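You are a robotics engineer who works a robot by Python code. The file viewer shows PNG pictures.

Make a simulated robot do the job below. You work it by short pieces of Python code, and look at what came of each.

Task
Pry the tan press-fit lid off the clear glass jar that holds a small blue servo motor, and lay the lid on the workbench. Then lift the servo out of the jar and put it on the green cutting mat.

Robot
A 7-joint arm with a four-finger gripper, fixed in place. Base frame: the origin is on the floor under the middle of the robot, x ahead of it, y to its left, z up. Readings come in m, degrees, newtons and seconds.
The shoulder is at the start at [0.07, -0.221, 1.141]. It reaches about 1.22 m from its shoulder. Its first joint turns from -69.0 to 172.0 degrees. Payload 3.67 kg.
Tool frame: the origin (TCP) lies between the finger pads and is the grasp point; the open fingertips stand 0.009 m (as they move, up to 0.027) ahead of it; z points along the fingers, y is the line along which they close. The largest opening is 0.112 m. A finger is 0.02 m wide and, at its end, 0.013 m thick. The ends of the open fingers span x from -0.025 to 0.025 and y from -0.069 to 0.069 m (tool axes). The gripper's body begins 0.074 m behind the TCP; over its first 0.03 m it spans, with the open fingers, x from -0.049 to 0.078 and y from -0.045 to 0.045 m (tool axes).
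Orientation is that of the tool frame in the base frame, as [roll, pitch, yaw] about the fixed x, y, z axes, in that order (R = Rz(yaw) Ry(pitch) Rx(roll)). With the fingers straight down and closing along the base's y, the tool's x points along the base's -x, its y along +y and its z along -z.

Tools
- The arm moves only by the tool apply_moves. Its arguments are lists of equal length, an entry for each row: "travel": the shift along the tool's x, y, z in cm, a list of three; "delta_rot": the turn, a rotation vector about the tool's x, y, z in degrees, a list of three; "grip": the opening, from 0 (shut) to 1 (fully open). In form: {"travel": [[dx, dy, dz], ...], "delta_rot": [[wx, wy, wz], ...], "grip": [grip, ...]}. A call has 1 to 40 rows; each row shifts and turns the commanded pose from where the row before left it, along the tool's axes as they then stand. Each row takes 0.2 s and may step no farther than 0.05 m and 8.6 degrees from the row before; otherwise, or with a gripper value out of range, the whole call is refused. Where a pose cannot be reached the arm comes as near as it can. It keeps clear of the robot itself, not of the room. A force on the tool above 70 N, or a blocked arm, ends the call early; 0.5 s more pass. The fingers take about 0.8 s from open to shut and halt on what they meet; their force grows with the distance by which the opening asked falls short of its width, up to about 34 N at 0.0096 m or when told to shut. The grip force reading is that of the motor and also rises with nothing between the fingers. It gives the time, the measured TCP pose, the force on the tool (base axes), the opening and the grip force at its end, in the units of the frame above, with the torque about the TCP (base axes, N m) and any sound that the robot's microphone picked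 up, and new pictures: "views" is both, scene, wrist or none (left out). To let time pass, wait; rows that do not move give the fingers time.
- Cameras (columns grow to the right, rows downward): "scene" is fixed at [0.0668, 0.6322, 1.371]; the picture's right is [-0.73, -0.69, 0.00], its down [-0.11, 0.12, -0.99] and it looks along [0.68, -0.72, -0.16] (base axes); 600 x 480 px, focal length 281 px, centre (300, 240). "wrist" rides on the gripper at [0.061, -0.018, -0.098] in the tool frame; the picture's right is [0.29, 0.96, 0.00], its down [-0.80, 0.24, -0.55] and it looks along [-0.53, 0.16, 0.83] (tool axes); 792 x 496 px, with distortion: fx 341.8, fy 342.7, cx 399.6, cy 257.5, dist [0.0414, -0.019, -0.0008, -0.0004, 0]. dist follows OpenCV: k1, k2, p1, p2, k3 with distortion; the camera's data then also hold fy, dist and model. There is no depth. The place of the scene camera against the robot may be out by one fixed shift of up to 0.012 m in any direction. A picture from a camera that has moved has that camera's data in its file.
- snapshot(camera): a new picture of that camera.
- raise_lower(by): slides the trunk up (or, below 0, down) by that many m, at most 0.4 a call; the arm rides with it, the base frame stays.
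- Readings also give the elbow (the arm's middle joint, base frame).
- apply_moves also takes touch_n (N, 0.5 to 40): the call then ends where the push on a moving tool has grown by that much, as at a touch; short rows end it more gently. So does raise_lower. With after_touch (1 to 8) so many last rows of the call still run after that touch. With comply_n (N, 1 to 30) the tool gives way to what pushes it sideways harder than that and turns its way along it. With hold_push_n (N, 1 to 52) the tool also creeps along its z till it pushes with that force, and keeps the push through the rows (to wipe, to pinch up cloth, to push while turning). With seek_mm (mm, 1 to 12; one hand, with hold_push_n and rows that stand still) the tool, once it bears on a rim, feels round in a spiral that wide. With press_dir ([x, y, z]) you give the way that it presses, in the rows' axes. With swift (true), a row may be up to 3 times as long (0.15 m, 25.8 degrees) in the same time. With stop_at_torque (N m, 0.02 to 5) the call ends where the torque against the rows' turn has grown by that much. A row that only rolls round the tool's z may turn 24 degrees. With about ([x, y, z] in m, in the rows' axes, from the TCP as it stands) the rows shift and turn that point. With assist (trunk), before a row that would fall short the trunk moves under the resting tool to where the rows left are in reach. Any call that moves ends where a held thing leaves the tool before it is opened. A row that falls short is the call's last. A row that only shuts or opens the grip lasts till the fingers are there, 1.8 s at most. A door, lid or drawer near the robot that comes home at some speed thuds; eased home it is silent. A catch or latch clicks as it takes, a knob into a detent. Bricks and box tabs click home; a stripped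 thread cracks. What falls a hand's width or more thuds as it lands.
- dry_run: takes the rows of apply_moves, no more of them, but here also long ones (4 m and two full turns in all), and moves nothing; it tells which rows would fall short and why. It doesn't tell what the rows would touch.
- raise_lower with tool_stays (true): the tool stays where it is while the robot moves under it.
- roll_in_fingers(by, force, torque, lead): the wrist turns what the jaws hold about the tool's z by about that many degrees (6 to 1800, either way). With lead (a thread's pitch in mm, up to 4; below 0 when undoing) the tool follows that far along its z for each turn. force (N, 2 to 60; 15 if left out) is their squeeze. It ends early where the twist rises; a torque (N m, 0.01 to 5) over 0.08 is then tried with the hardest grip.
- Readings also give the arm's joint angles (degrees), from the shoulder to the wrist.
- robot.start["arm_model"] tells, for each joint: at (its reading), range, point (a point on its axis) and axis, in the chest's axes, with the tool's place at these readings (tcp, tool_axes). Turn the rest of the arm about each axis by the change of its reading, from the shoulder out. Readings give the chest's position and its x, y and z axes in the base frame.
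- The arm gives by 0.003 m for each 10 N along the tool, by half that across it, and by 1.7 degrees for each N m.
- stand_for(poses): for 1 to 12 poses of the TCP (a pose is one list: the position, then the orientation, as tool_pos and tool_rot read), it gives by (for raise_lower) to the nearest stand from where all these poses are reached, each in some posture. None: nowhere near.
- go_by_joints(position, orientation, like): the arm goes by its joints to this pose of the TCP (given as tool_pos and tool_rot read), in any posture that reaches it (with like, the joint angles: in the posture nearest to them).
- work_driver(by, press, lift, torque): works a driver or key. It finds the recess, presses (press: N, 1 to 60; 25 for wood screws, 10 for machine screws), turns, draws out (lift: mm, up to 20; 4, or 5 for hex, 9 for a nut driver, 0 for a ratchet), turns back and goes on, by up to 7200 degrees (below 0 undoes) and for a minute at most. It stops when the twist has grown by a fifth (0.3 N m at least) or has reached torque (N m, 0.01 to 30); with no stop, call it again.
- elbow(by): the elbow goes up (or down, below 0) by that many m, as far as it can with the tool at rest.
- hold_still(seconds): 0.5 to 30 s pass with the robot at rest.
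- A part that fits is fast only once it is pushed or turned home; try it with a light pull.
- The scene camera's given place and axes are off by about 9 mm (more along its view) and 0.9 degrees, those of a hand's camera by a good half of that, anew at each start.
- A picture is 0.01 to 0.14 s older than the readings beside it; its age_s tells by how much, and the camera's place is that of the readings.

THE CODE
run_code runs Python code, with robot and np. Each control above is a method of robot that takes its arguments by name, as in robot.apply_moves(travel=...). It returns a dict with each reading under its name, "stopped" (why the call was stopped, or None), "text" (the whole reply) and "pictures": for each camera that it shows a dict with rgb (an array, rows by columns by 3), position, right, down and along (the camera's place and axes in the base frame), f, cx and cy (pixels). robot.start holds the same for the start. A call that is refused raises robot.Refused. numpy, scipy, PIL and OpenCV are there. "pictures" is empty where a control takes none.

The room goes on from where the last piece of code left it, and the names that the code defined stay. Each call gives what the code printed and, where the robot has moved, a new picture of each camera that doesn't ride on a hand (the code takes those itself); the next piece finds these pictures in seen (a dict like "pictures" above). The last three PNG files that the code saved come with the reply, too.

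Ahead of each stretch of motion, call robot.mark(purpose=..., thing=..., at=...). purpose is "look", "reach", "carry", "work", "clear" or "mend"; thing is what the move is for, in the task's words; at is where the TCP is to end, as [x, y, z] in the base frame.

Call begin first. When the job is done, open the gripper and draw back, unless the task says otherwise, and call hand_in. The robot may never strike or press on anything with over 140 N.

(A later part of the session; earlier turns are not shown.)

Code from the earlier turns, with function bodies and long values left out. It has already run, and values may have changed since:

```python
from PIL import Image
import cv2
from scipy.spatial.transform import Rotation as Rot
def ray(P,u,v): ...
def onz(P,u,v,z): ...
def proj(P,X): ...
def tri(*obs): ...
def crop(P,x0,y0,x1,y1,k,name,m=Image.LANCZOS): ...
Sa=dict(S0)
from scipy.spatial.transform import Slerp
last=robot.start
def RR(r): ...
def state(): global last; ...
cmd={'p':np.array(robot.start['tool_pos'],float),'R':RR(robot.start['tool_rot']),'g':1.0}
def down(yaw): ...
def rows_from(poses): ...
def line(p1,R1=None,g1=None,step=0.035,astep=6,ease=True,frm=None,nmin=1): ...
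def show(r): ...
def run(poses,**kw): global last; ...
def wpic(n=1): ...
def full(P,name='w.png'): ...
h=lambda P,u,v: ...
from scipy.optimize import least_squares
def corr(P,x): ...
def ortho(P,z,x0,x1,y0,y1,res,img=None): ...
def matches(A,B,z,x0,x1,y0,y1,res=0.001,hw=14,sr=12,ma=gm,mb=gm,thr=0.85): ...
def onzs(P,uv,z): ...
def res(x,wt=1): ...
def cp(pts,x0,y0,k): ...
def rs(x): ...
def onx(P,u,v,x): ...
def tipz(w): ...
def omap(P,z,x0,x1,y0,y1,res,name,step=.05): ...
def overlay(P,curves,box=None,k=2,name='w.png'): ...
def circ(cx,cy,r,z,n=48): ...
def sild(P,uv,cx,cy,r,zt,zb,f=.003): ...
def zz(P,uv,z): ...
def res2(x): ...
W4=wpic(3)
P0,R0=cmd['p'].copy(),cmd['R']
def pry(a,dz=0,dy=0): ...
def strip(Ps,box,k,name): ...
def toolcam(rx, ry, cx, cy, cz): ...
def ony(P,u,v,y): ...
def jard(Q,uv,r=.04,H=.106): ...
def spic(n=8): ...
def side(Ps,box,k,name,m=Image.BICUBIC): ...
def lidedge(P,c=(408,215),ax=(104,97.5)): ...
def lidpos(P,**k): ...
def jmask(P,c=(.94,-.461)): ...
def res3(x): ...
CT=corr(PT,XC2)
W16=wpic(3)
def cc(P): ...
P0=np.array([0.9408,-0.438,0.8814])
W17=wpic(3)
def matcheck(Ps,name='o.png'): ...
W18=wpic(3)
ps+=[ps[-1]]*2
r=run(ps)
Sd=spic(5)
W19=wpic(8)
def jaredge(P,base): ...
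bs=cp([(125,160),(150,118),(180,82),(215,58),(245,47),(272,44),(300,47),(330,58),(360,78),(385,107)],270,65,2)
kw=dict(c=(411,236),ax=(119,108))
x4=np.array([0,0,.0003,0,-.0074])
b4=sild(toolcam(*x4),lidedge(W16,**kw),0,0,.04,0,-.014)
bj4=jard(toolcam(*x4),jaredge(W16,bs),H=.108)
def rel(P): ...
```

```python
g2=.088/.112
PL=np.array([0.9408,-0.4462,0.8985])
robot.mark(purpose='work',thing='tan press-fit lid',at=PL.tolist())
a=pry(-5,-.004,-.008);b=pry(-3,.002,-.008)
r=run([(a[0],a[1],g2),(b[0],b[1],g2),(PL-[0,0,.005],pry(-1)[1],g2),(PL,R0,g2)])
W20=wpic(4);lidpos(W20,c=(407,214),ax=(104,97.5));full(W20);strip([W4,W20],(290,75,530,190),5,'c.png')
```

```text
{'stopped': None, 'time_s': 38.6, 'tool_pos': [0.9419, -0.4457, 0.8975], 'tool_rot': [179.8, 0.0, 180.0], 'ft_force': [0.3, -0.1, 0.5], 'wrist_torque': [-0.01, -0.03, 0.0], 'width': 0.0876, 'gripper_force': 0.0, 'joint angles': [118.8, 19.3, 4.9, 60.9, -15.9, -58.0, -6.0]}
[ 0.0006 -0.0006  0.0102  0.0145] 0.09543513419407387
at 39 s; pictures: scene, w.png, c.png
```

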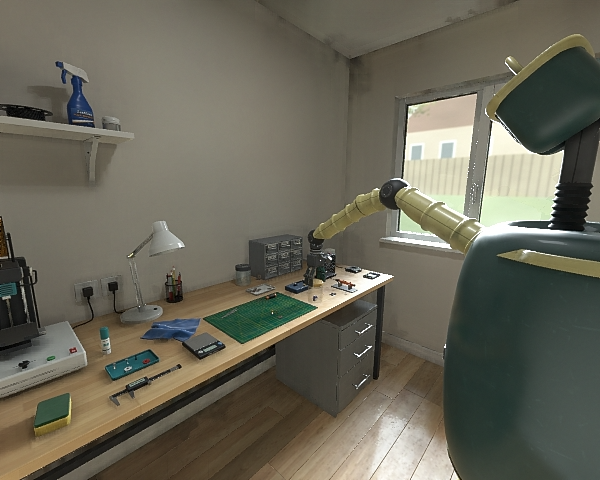

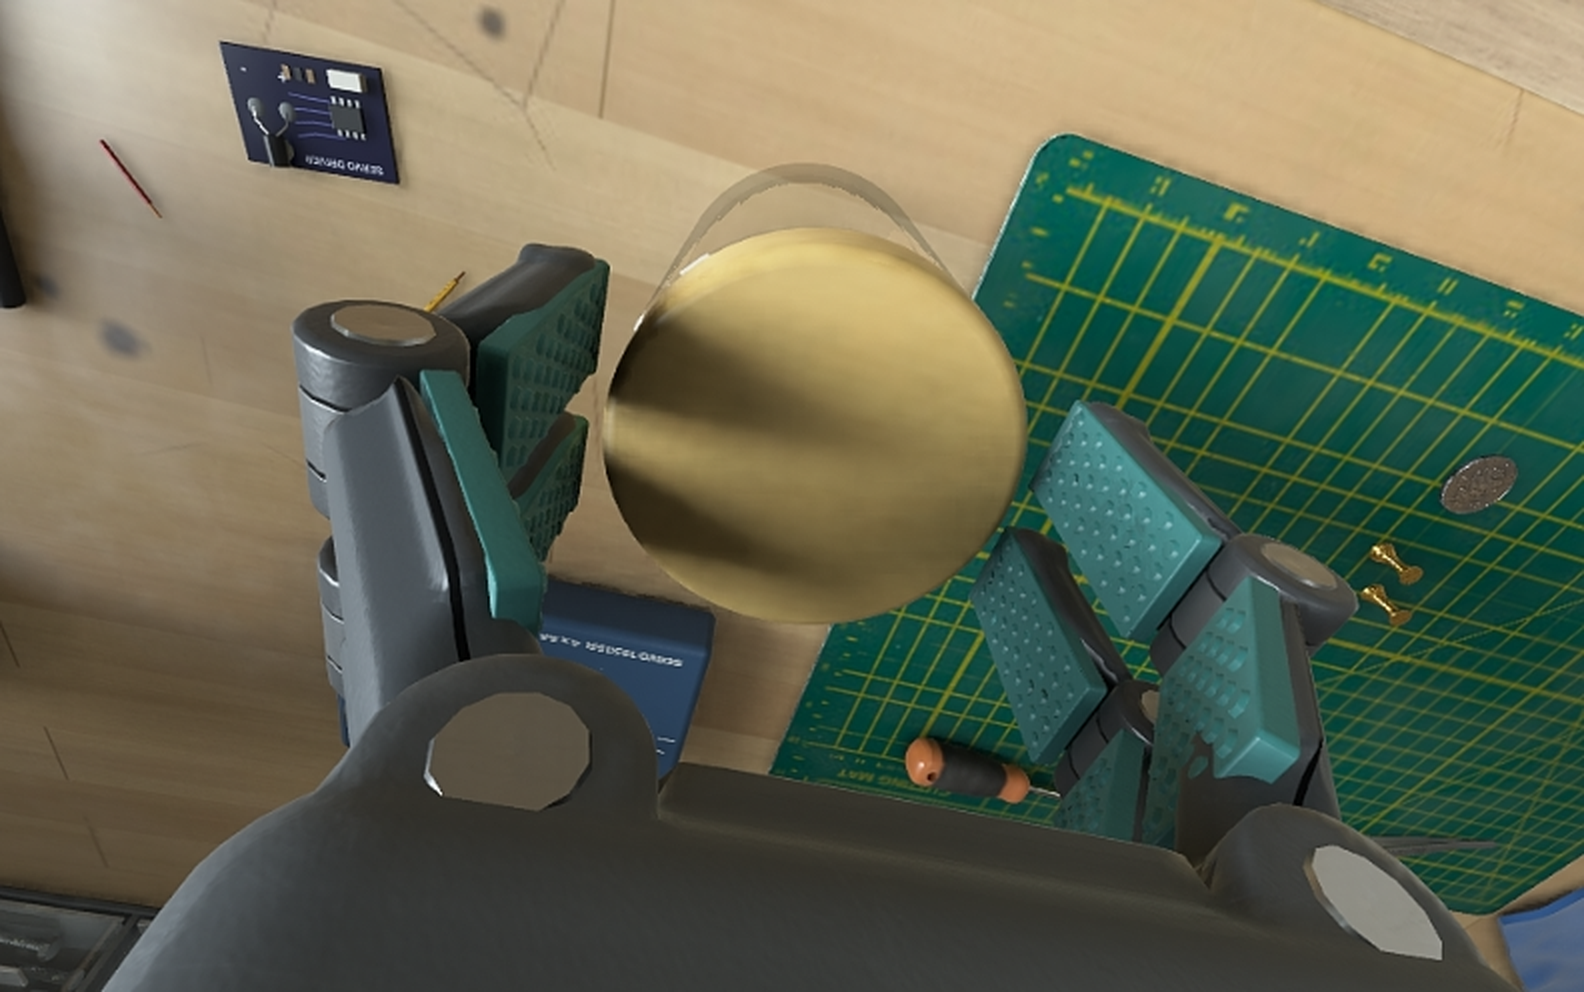

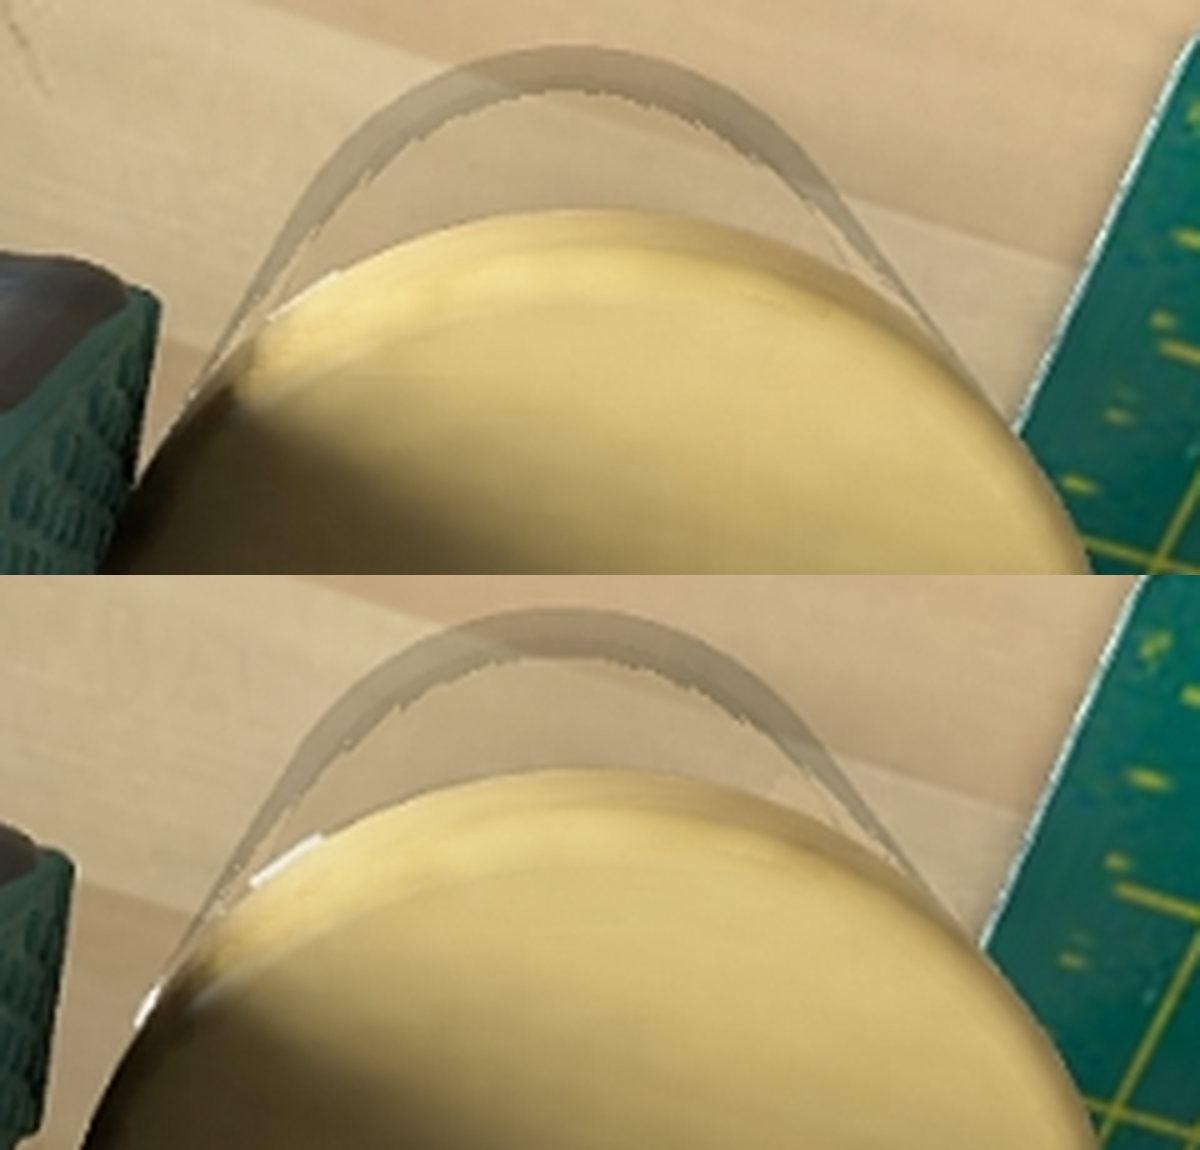

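```python
P0=PL+[-.0004,-.0005,.0012];G=.073/.112
robot.mark(purpose='work',thing='tan press-fit lid',at=(P0+[0,0,.007]).tolist())
up=lambda d:(P0+[0,0,d],R0,G)
r=run([(P0,R0,.082/.112),up(0),up(0),up(.002),up(.0045),up(.007),up(.007),up(.007),up(.007)]);print(r['mean force'])
W21=wpic(4);lidpos(W21,c=(407,214),ax=(104,97.5));strip([W20,W21],(290,75,530,190),5,'c.png');Se=spic(5);side([Sd,Se],(298,266,334,308),18,'s.png')
```

```text
{'stopped': None, 'time_s': 40.6, 'tool_pos': [0.9399, -0.4468, 0.9071], 'tool_rot': [179.7, 0.0, 180.0], 'ft_force': [-0.2, -0.6, -0.4], 'wrist_torque': [-0.01, 0.02, 0.01], 'width': 0.0781, 'gripper_force': 16.9, 'joint angles': [119.5, 19.3, 4.8, 61.0, -15.8, -58.5, -6.1]}
heard: pop
[-0.11, -0.03, -0.29]
[ 0.     -0.      0.0113  0.014 ] 0.08627470824002295
at 41 s; pictures: scene, c.png, s.png
```

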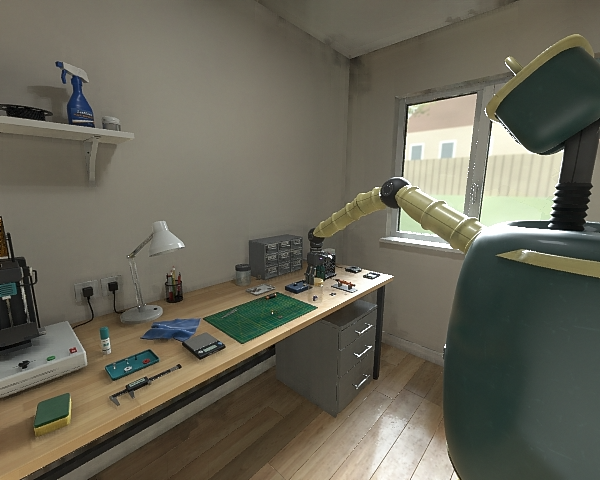

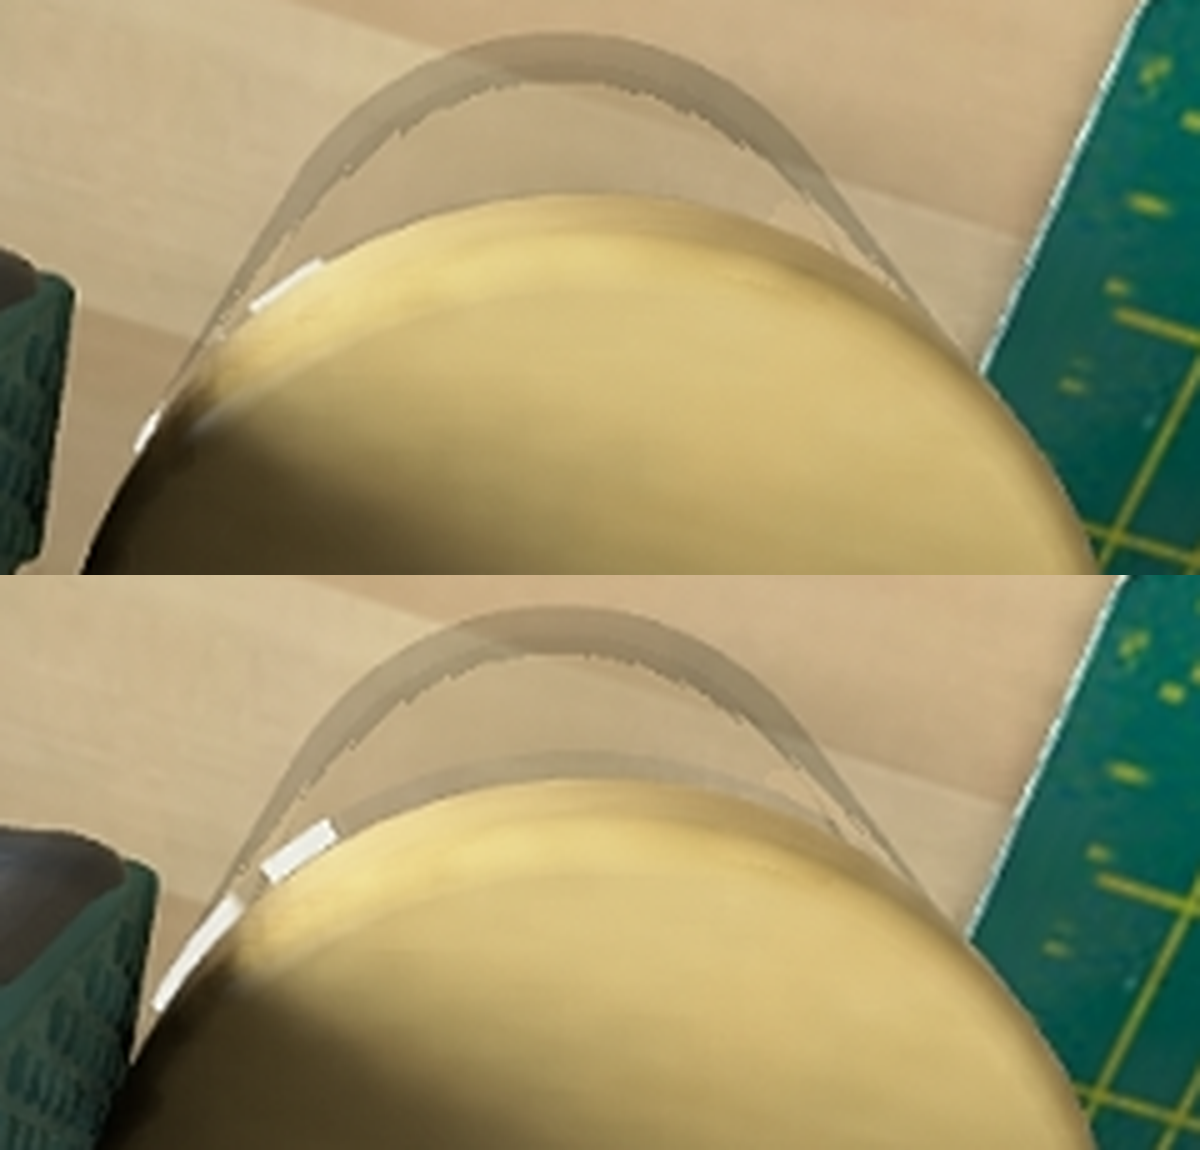

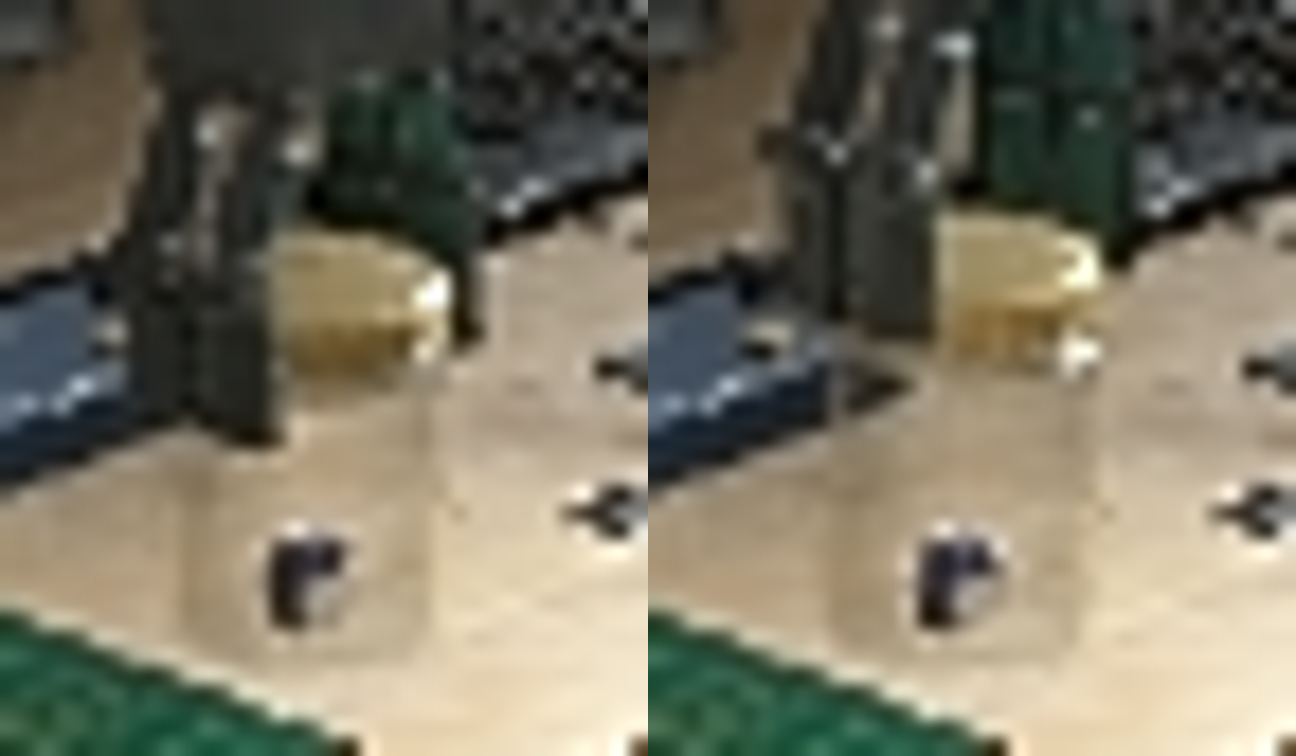

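```python
from scipy.interpolate import CubicSpline,PchipInterpolator
def path(wps,R1=None,g1=None,step=.03,astep=6.5,frm=None,rs=(0,1),gs=(0,1)):
    p0,Ra,g0=frm if frm else (cmd['p'],cmd['R'],cmd['g'])
    R1=Ra if R1 is None else R1;g1=g0 if g1 is None else g1
    W=np.vstack([p0]+[np.array(w,float) for w in wps]);t=np.r_[0,np.cumsum(np.linalg.norm(np.diff(W,axis=0),axis=1))]
    f=PchipInterpolator(t/t[-1],W);sl=Slerp([0,1],Rot.concatenate([Ra,R1]))
    n=int(np.ceil(1.3*max(t[-1]/step,np.degrees((Ra.inv()*R1).magnitude())/astep/(rs[1]-rs[0]))));out=[]
    for i in range(1,n+1):
        s=i/n;s=min(1,0.4*s+0.6*(3*s*s-2*s**3));k=lambda r:float(np.clip((s-r[0])/(r[1]-r[0]),0,1))
        out.append((f(s),sl(k(rs)),g0+(g1-g0)*k(gs)))
    return out
Rz=lambda a:Rot.from_rotvec([0,0,a],degrees=True)
LP=np.array([0.877,-0.539,0.8173])
robot.mark(purpose='carry',thing='tan press-fit lid',at=LP.tolist())
ps=path([P0+[0,0,.024],[0.915,-0.485,0.932],[0.878,-0.538,0.915],LP+[0,0,.008]],Rz(20)*R0,step=.025,rs=(.1,.75))
r=run(ps)
r=run(line(LP-[0,0,.005],step=.003,ease=False),touch_n=2.0)
W22=wpic(3);full(W22)
```

```text
{'stopped': None, 'time_s': 43.5, 'tool_pos': [0.8758, -0.5387, 0.825], 'tool_rot': [-180.0, 0.0, -160.1], 'ft_force': [-0.2, -0.2, -0.8], 'wrist_torque': [-0.02, -0.03, 0.02], 'width': 0.0781, 'gripper_force': 15.4, 'joint angles': [118.4, 29.1, 5.6, 67.9, -24.3, -50.7, -27.4]}
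{'stopped': "stopped in row 5: the force on the tool changed by as much as was asked; the commanded pose now lies on the row's line, as far along as the tool got", 'time_s': 45.1, 'tool_pos': [0.8767, -0.538, 0.8164], 'tool_rot': [-179.9, 0.0, -160.1], 'ft_force': [0.0, -0.1, -0.5], 'wrist_torque': [0.02, -0.02, -0.02], 'width': 0.0781, 'gripper_force': 16.0, 'joint angles': [117.6, 29.0, 5.8, 67.6, -24.1, -50.2, -27.4]}
at 45 s; pictures: scene, w.png
```

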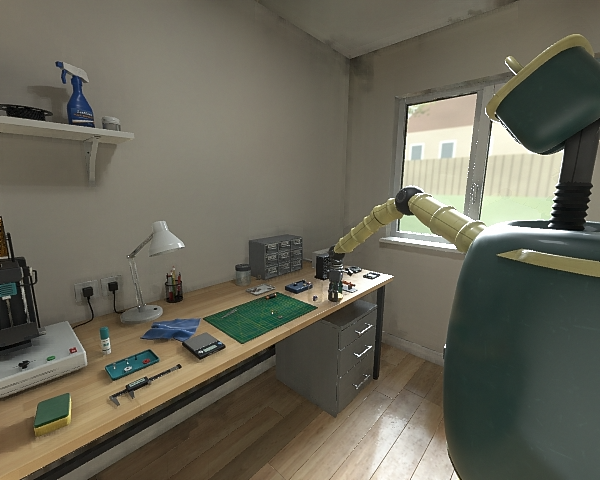

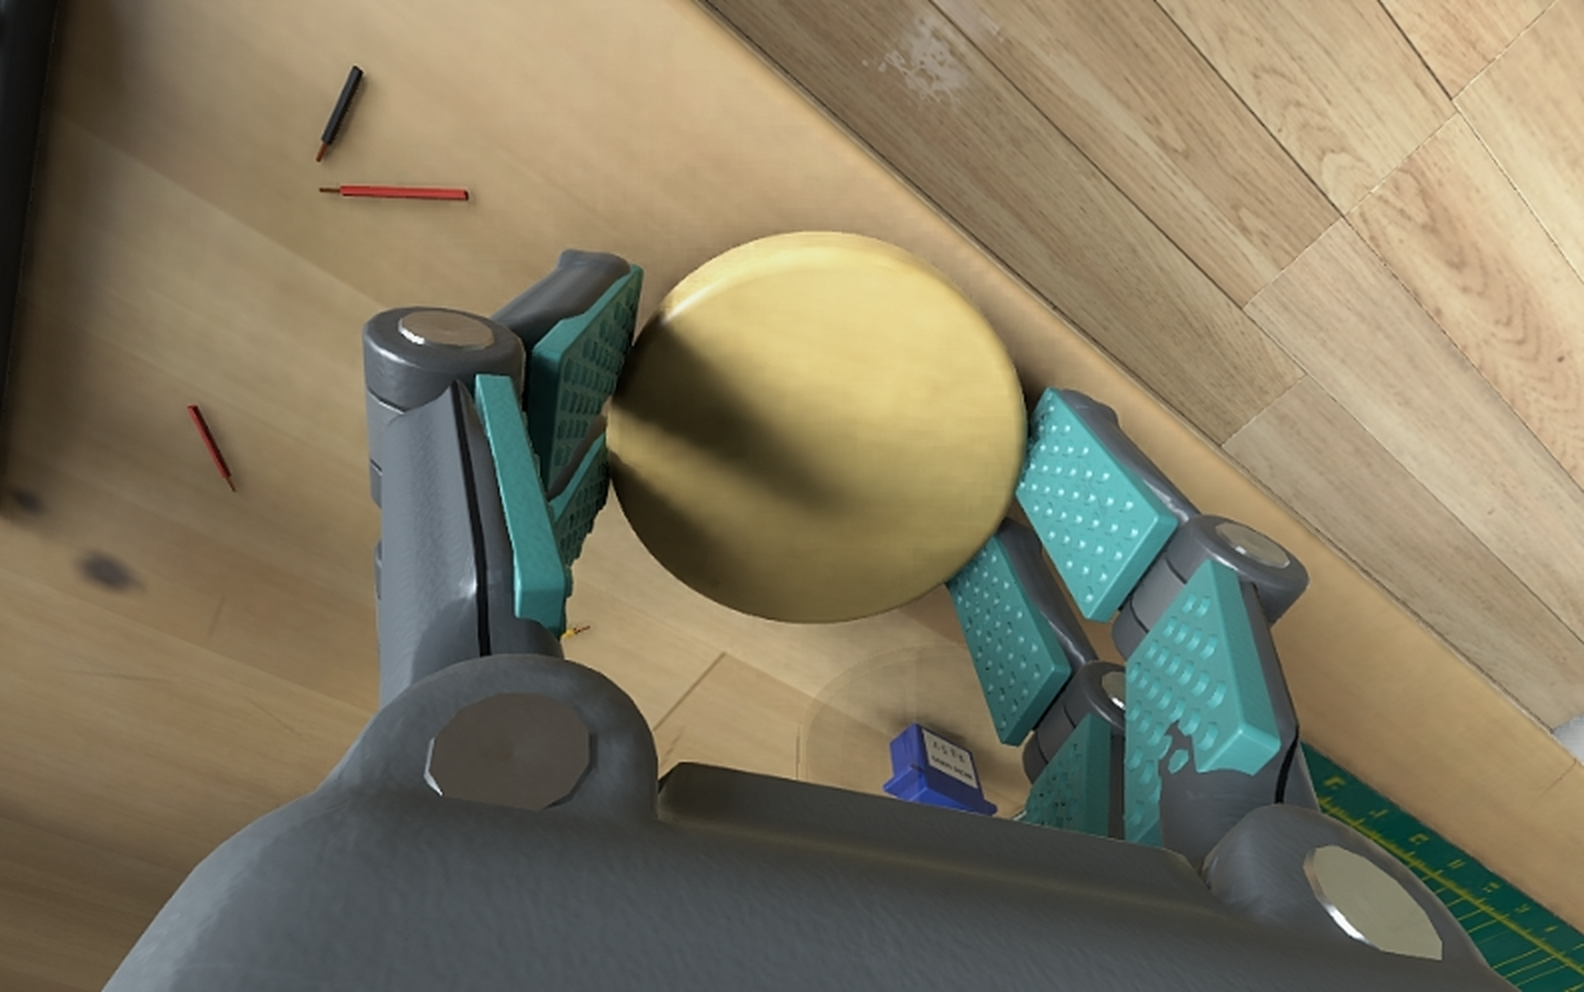

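```python
cmd['p']=np.array([0.877,-0.539,0.8166]);cmd['R']=Rz(20)*R0
robot.mark(purpose='clear',thing='tan press-fit lid',at=[0.877,-0.539,0.88])
g2=.092/.112
r=run([(cmd['p'],cmd['R'],g2)]+line([0.877,-0.539,0.88],frm=(cmd['p'],cmd['R'],g2),step=.025,ease=False))
R9=Rz(90)*R0
robot.mark(purpose='reach',thing='small blue servo motor',at=[0.9405,-0.4467,0.915])
ps=path([[0.885,-0.527,0.92],[0.92,-0.475,0.93],[0.9405,-0.4467,0.915]],R9,.022/.112,rs=(.12,1),gs=(.1,.9),astep=7.5)
print(robot.dry_run(**rows_from(ps))['text'])
r=run(ps)
W23=wpic(6);full(W23)
```

```text
{'stopped': None, 'time_s': 46.8, 'tool_pos': [0.8771, -0.5386, 0.8788], 'tool_rot': [-179.9, 0.0, -160.1], 'ft_force': [-0.3, 0.1, 0.9], 'wrist_torque': [-0.03, 0.05, -0.02], 'width': 0.0924, 'gripper_force': 0.1, 'joint angles': [122.9, 28.7, 4.6, 68.8, -23.9, -53.8, -27.5]}
every row is in reach
{'stopped': None, 'time_s': 49.9, 'tool_pos': [0.939, -0.448, 0.9144], 'tool_rot': [179.8, -0.2, -90.3], 'ft_force': [1.4, -0.2, -0.2], 'wrist_torque': [-0.02, 0.02, 0.05], 'width': 0.0216, 'gripper_force': 0.1, 'joint angles': [117.8, 27.9, 21.5, 61.2, -36.6, -63.3, -85.8]}
at 50 s; pictures: scene, w.png
```

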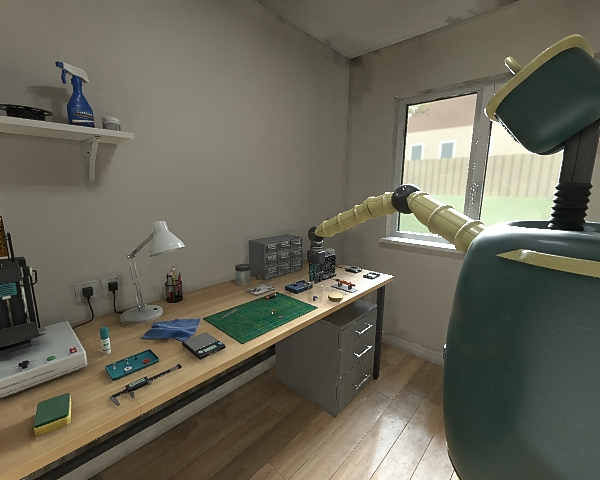

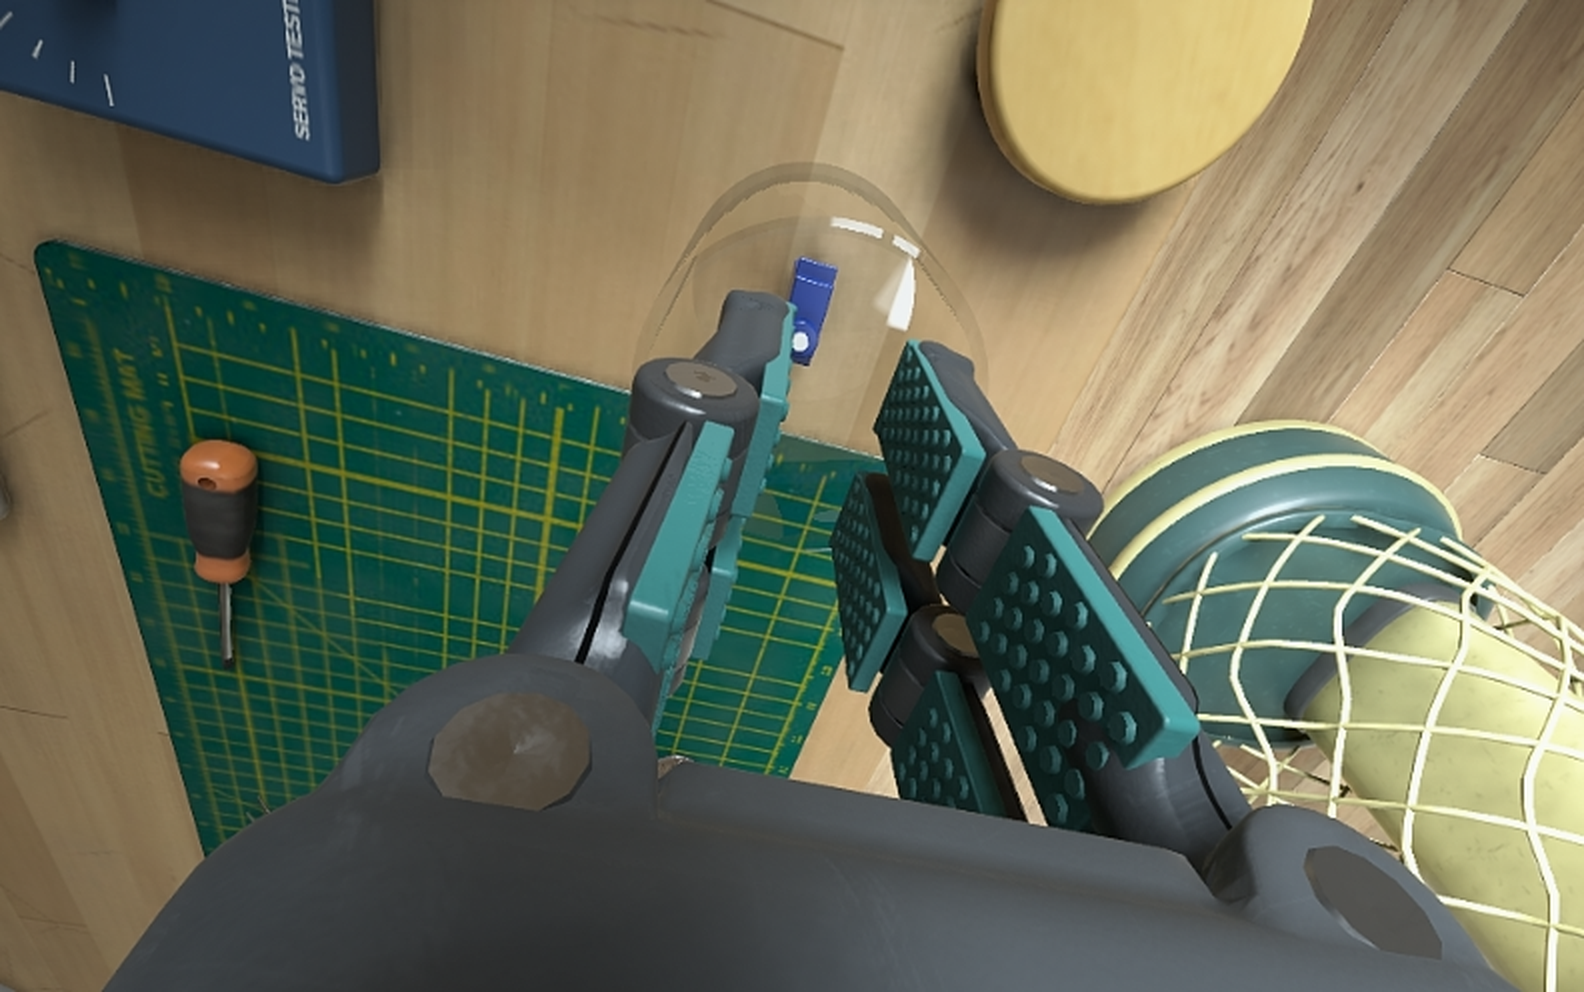

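```python
C23=cc(W23);crop(W23,300,70,510,240,7,'a.png');crop(W23,245,135,410,345,6,'b.png');crop(W23,420,160,640,440,5,'c.png')
T23=dict(CT);T23['rgb']=W23['rgb']
for x in (.024,.025,.0255,.026): print(x,onx(*h(CT,700,378),x),onx(*h(CT,1052,474),x))
```

```text
0.024 [ 0.024  -0.0243 -0.0166] [ 0.024   0.0269 -0.0171]
0.025 [ 0.025  -0.0243 -0.0189] [ 0.025   0.0256 -0.0194]
0.0255 [ 0.0255 -0.0242 -0.0201] [ 0.0255  0.0249 -0.0206]
0.026 [ 0.026  -0.0242 -0.0213] [ 0.026   0.0242 -0.0218]
at 50 s; pictures: a.png, b.png, c.png
```

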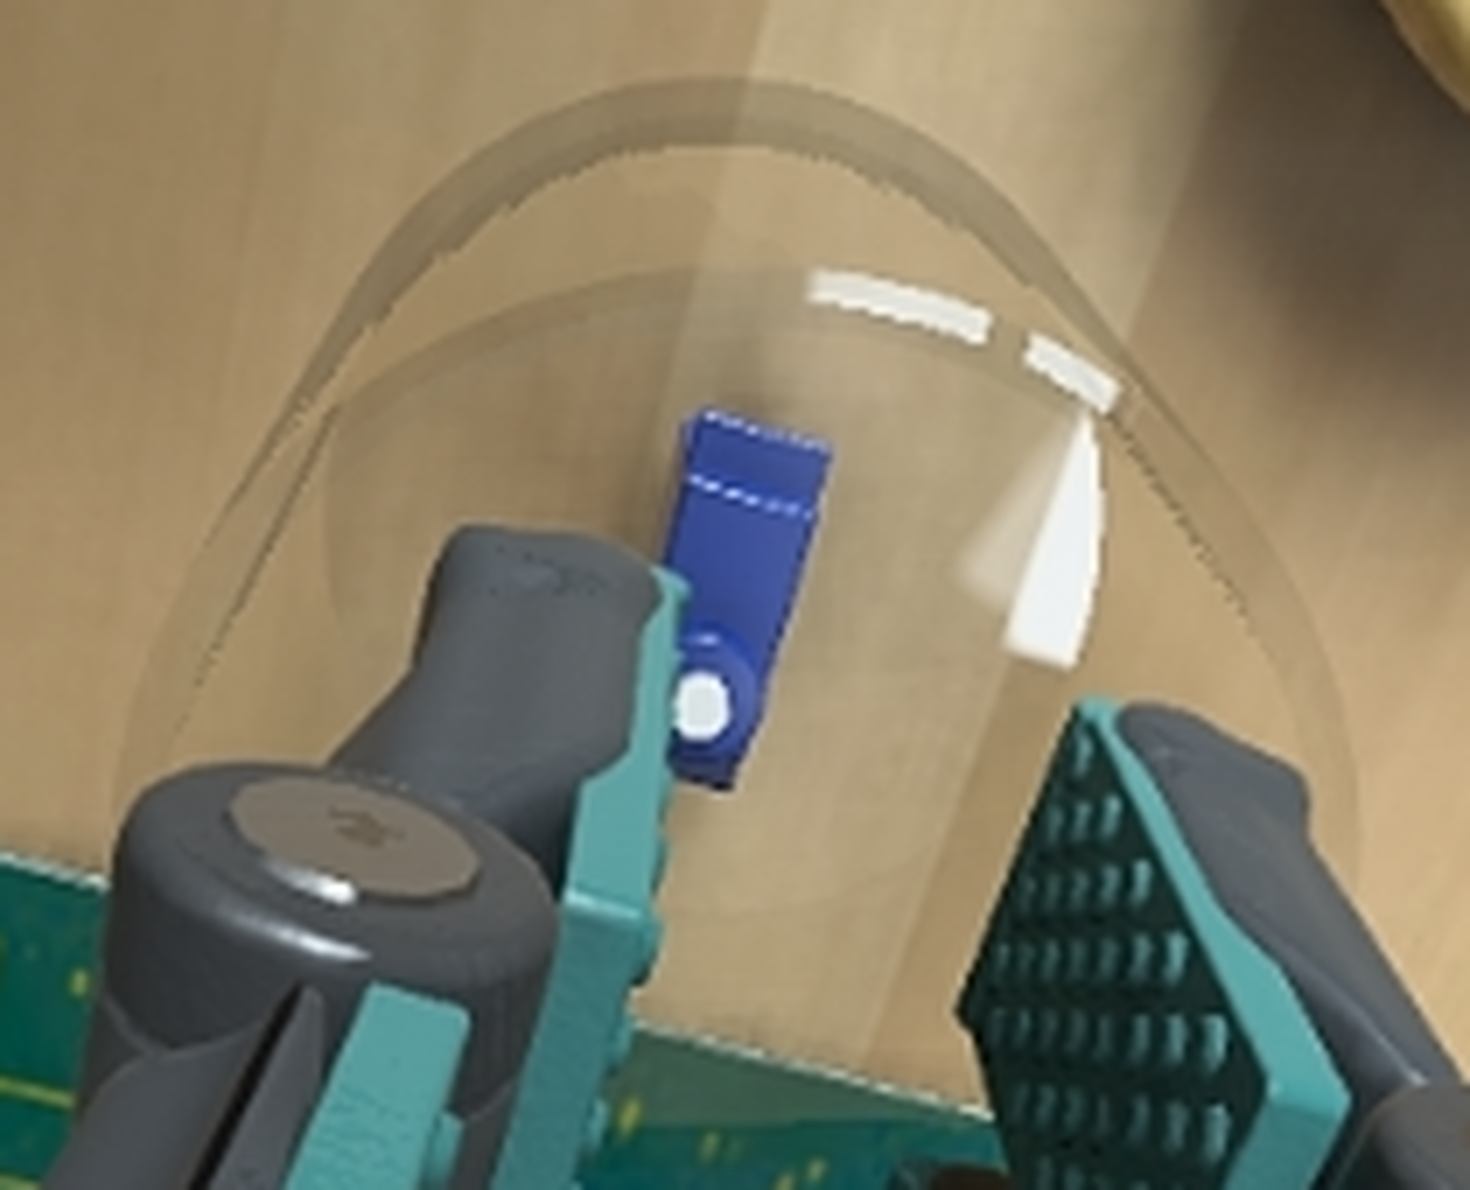

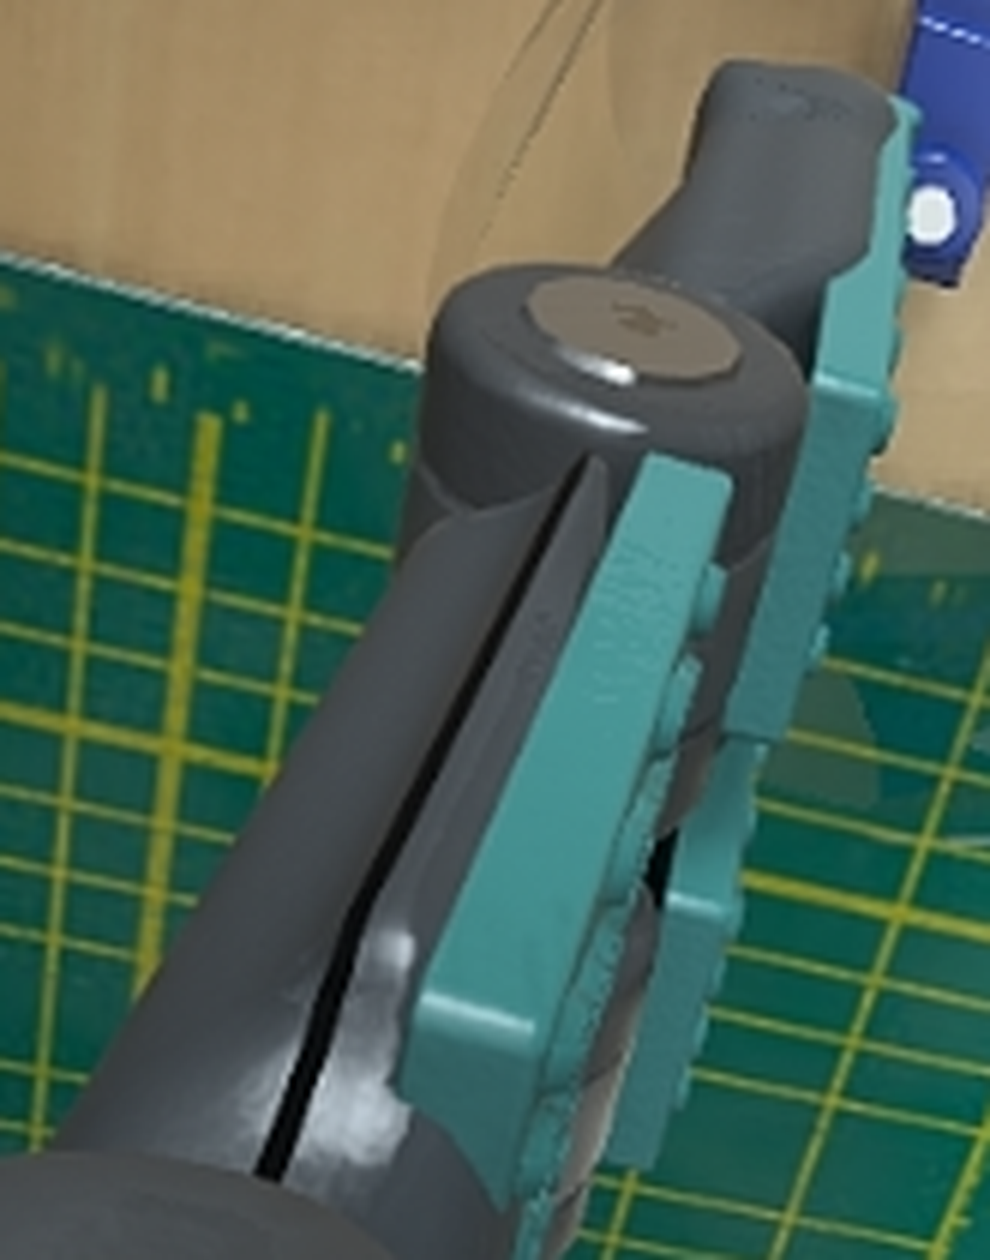

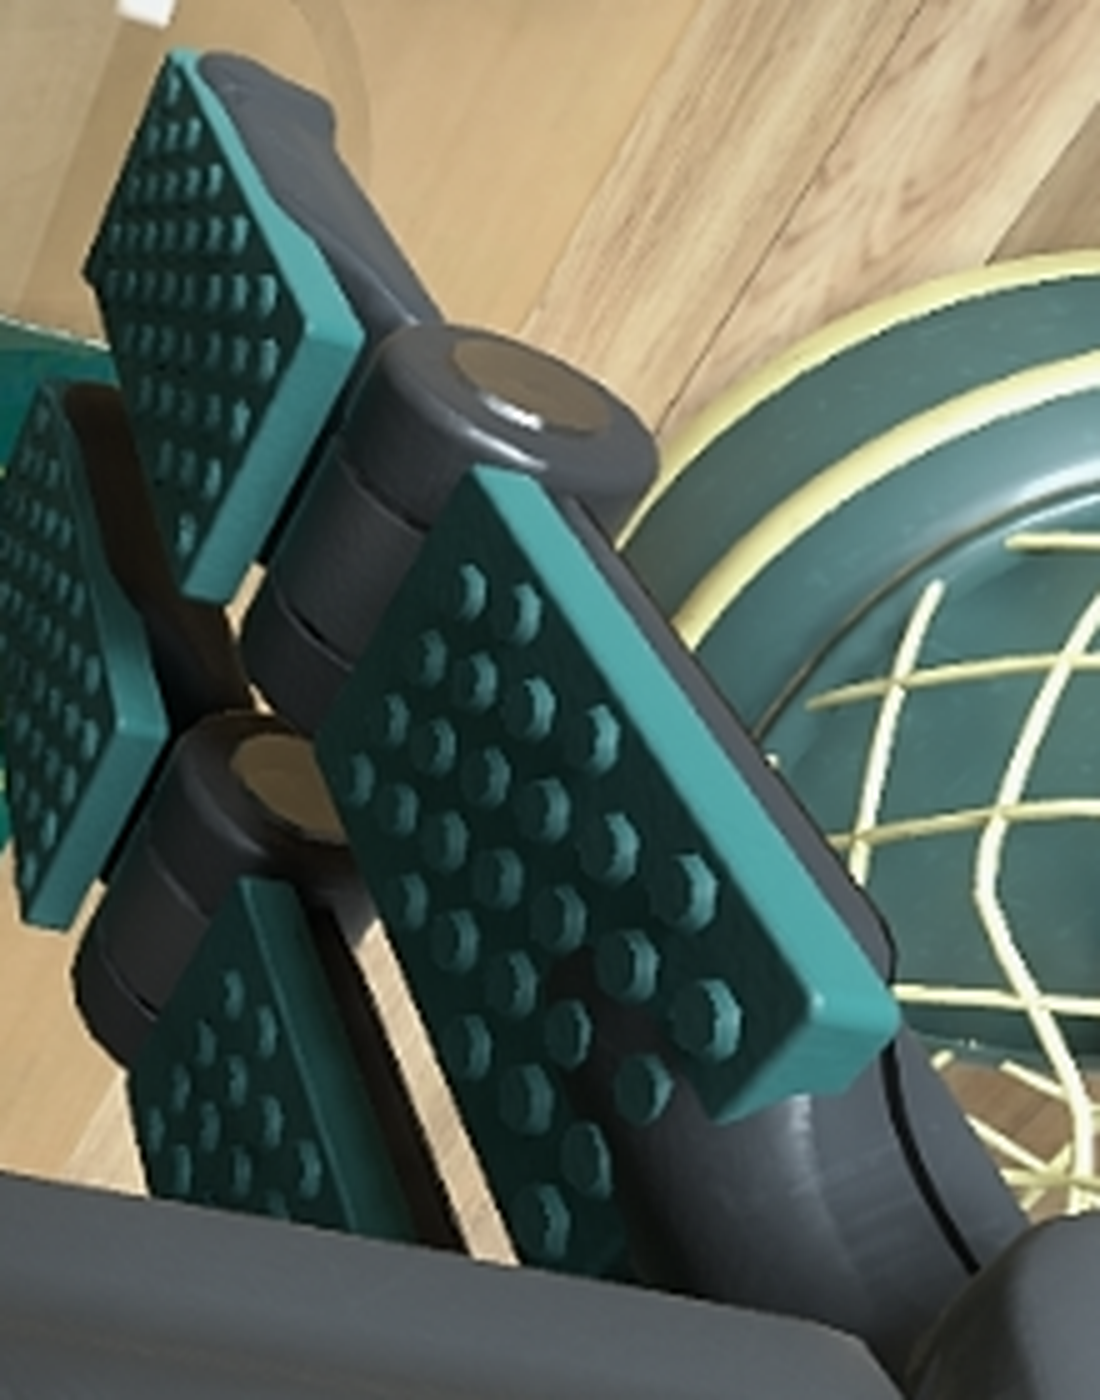

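```python
ro=cp([(113,800),(130,705),(170,600),(205,545),(400,362),(550,295),(700,266),(815,270),(900,281),(990,308),(1035,333),(1120,388),(1250,530),(1320,645),(1360,780)],300,70,7)
ri=cp([(815,302),(900,317),(985,345),(1027,365),(1108,415),(1150,465),(1245,612),(200,680),(250,560)],300,70,7)
bo=cp([(400,210),(500,132),(620,88),(730,75),(850,92),(950,150),(1020,220)],300,70,7)
f=lambda uv,z,c:np.linalg.norm(onzs(C23,uv,z)[:,:2]-c,axis=1)
sj=least_squares(lambda x:(f(ro,x[2],x[:2])-.040)*1000,[.94,-.447,.872],x_scale=.01);print(sj.x,sj.fun.round(1));print(f(ri,sj.x[2],sj.x[:2]),f(bo,.782,sj.x[:2]))
print(onzs(C23,cp([(700,410),(832,445),(735,790)],300,70,7),.8015),onzs(C23,cp([(684,478),(820,515)],300,70,7),.805),onzs(C23,cp([(703,706)],300,70,7),.812))
crop(W22,420,345,520,420,10,'a.png')
C22=cc(W22)
print(tri(h(C22,885,788),(C23,*cp([(700,410)],300,70,7)[0])),tri(h(C22,909,768),(C23,*cp([(832,445)],300,70,7)[0])))
def tcp_from(P):
    M=np.stack([P['right'],P['down'],P['along']],1)@np.stack([CT['right'],CT['down'],CT['along']],1).T
    return P['position']-M@CT['position'],Rot.from_matrix(M).as_euler('xyz',degrees=True)
print(tcp_from(C23),last['tool_pos'])
for (u,v),y in [(cp([(690,580)],300,70,7)[0],-1),(cp([(1078,703)],300,70,7)[0],1),(cp([(955,1015)],300,70,7)[0],1)]:print(ony(CT,u,v,y*.0113))
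```

```text
[ 0.9401 -0.4484  0.8741] [-0.1  0.   0.1 -0.  -0.1 -0.1  0.  -0.   0.2  0.3  0.1 -0.1 -0.5 -0.1
  0.3]
[0.0383 0.0384 0.0384 0.0384 0.0384 0.0378 0.0369 0.0367 0.0375] [0.0406 0.0402 0.0398 0.04   0.0405 0.0401 0.0397]
[[ 0.946  -0.464   0.8015]
 [ 0.9342 -0.4644  0.8015]
 [ 0.9334 -0.4324  0.8015]] [[ 0.9461 -0.4591  0.805 ]
 [ 0.9339 -0.4593  0.805 ]] [[ 0.9397 -0.4427  0.812 ]]
(array([ 0.9452, -0.4627,  0.8006]), [np.float64(0.001351624978880951), np.float64(0.0013516249788810503)]) (array([ 0.9337, -0.4637,  0.8017]), [np.float64(0.0009242683559077711), np.float64(0.0009242683559077913)])
(array([ 0.9395, -0.4486,  0.9152]), array([179.8308,  -0.2539, -90.175 ])) [0.939, -0.448, 0.9144]
[ 0.0255 -0.0113  0.0241]
[0.0243 0.0113 0.0267]
[0.0044 0.0113 0.0272]
at 50 s; pictures: a.png
```

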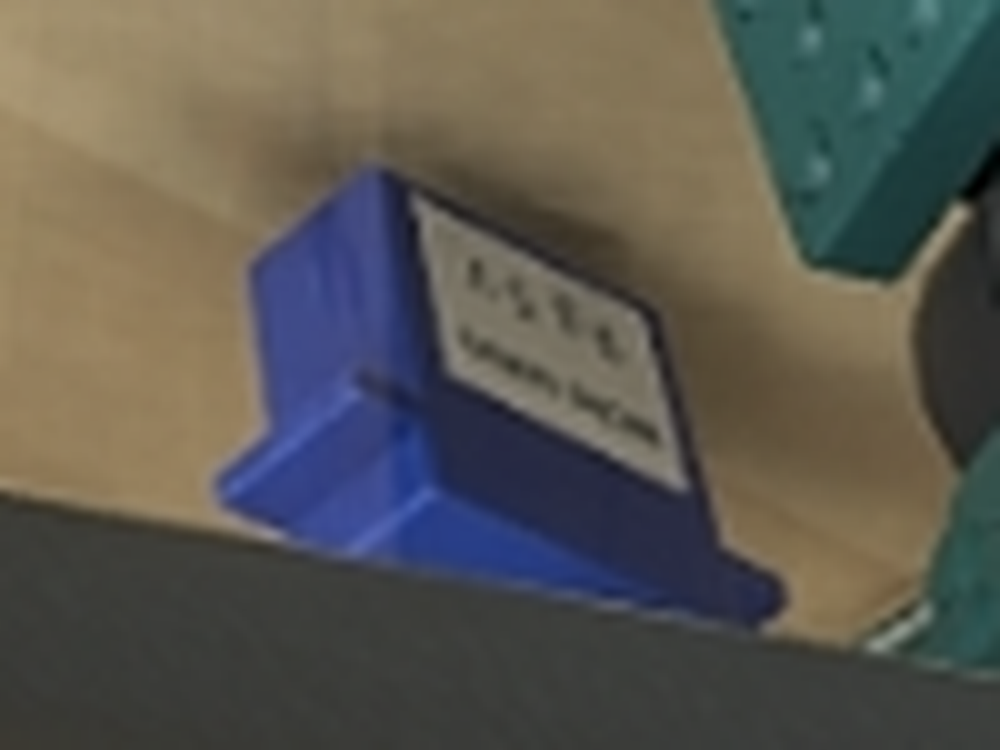

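```python
R9=Rz(91.4)*R0
PJ=cmd['p']+[.0003,.0001,0]
robot.mark(purpose='reach',thing='small blue servo motor',at=[0.940,-0.4484,0.826])
ps=line([PJ[0],PJ[1],.864],R9,step=.02);ps=[(p,R,.0155/.112) for p,R,g in ps]
r=run(ps)
W24=wpic(6);C24=cc(W24);print(tcp_from(C24))
overlay(C24,[circ(.9401,-.4484,.04,.874,72),circ(.9401,-.4484,.04,.782,72)],(260,70,580,340),4)
```

```text
{'stopped': None, 'time_s': 51.2, 'tool_pos': [0.9404, -0.4475, 0.8635], 'tool_rot': [-179.9, 0.3, -88.8], 'ft_force': [-1.0, -0.5, -0.4], 'wrist_torque': [-0.01, -0.01, -0.03], 'width': 0.0159, 'gripper_force': 0.0, 'joint angles': [114.1, 28.0, 21.9, 60.6, -36.5, -60.1, -87.7]}
(array([ 0.9389, -0.4502,  0.8633]), array([-179.9648,    0.1451,  -88.6383]))
at 51 s; pictures: scene, w.png
```

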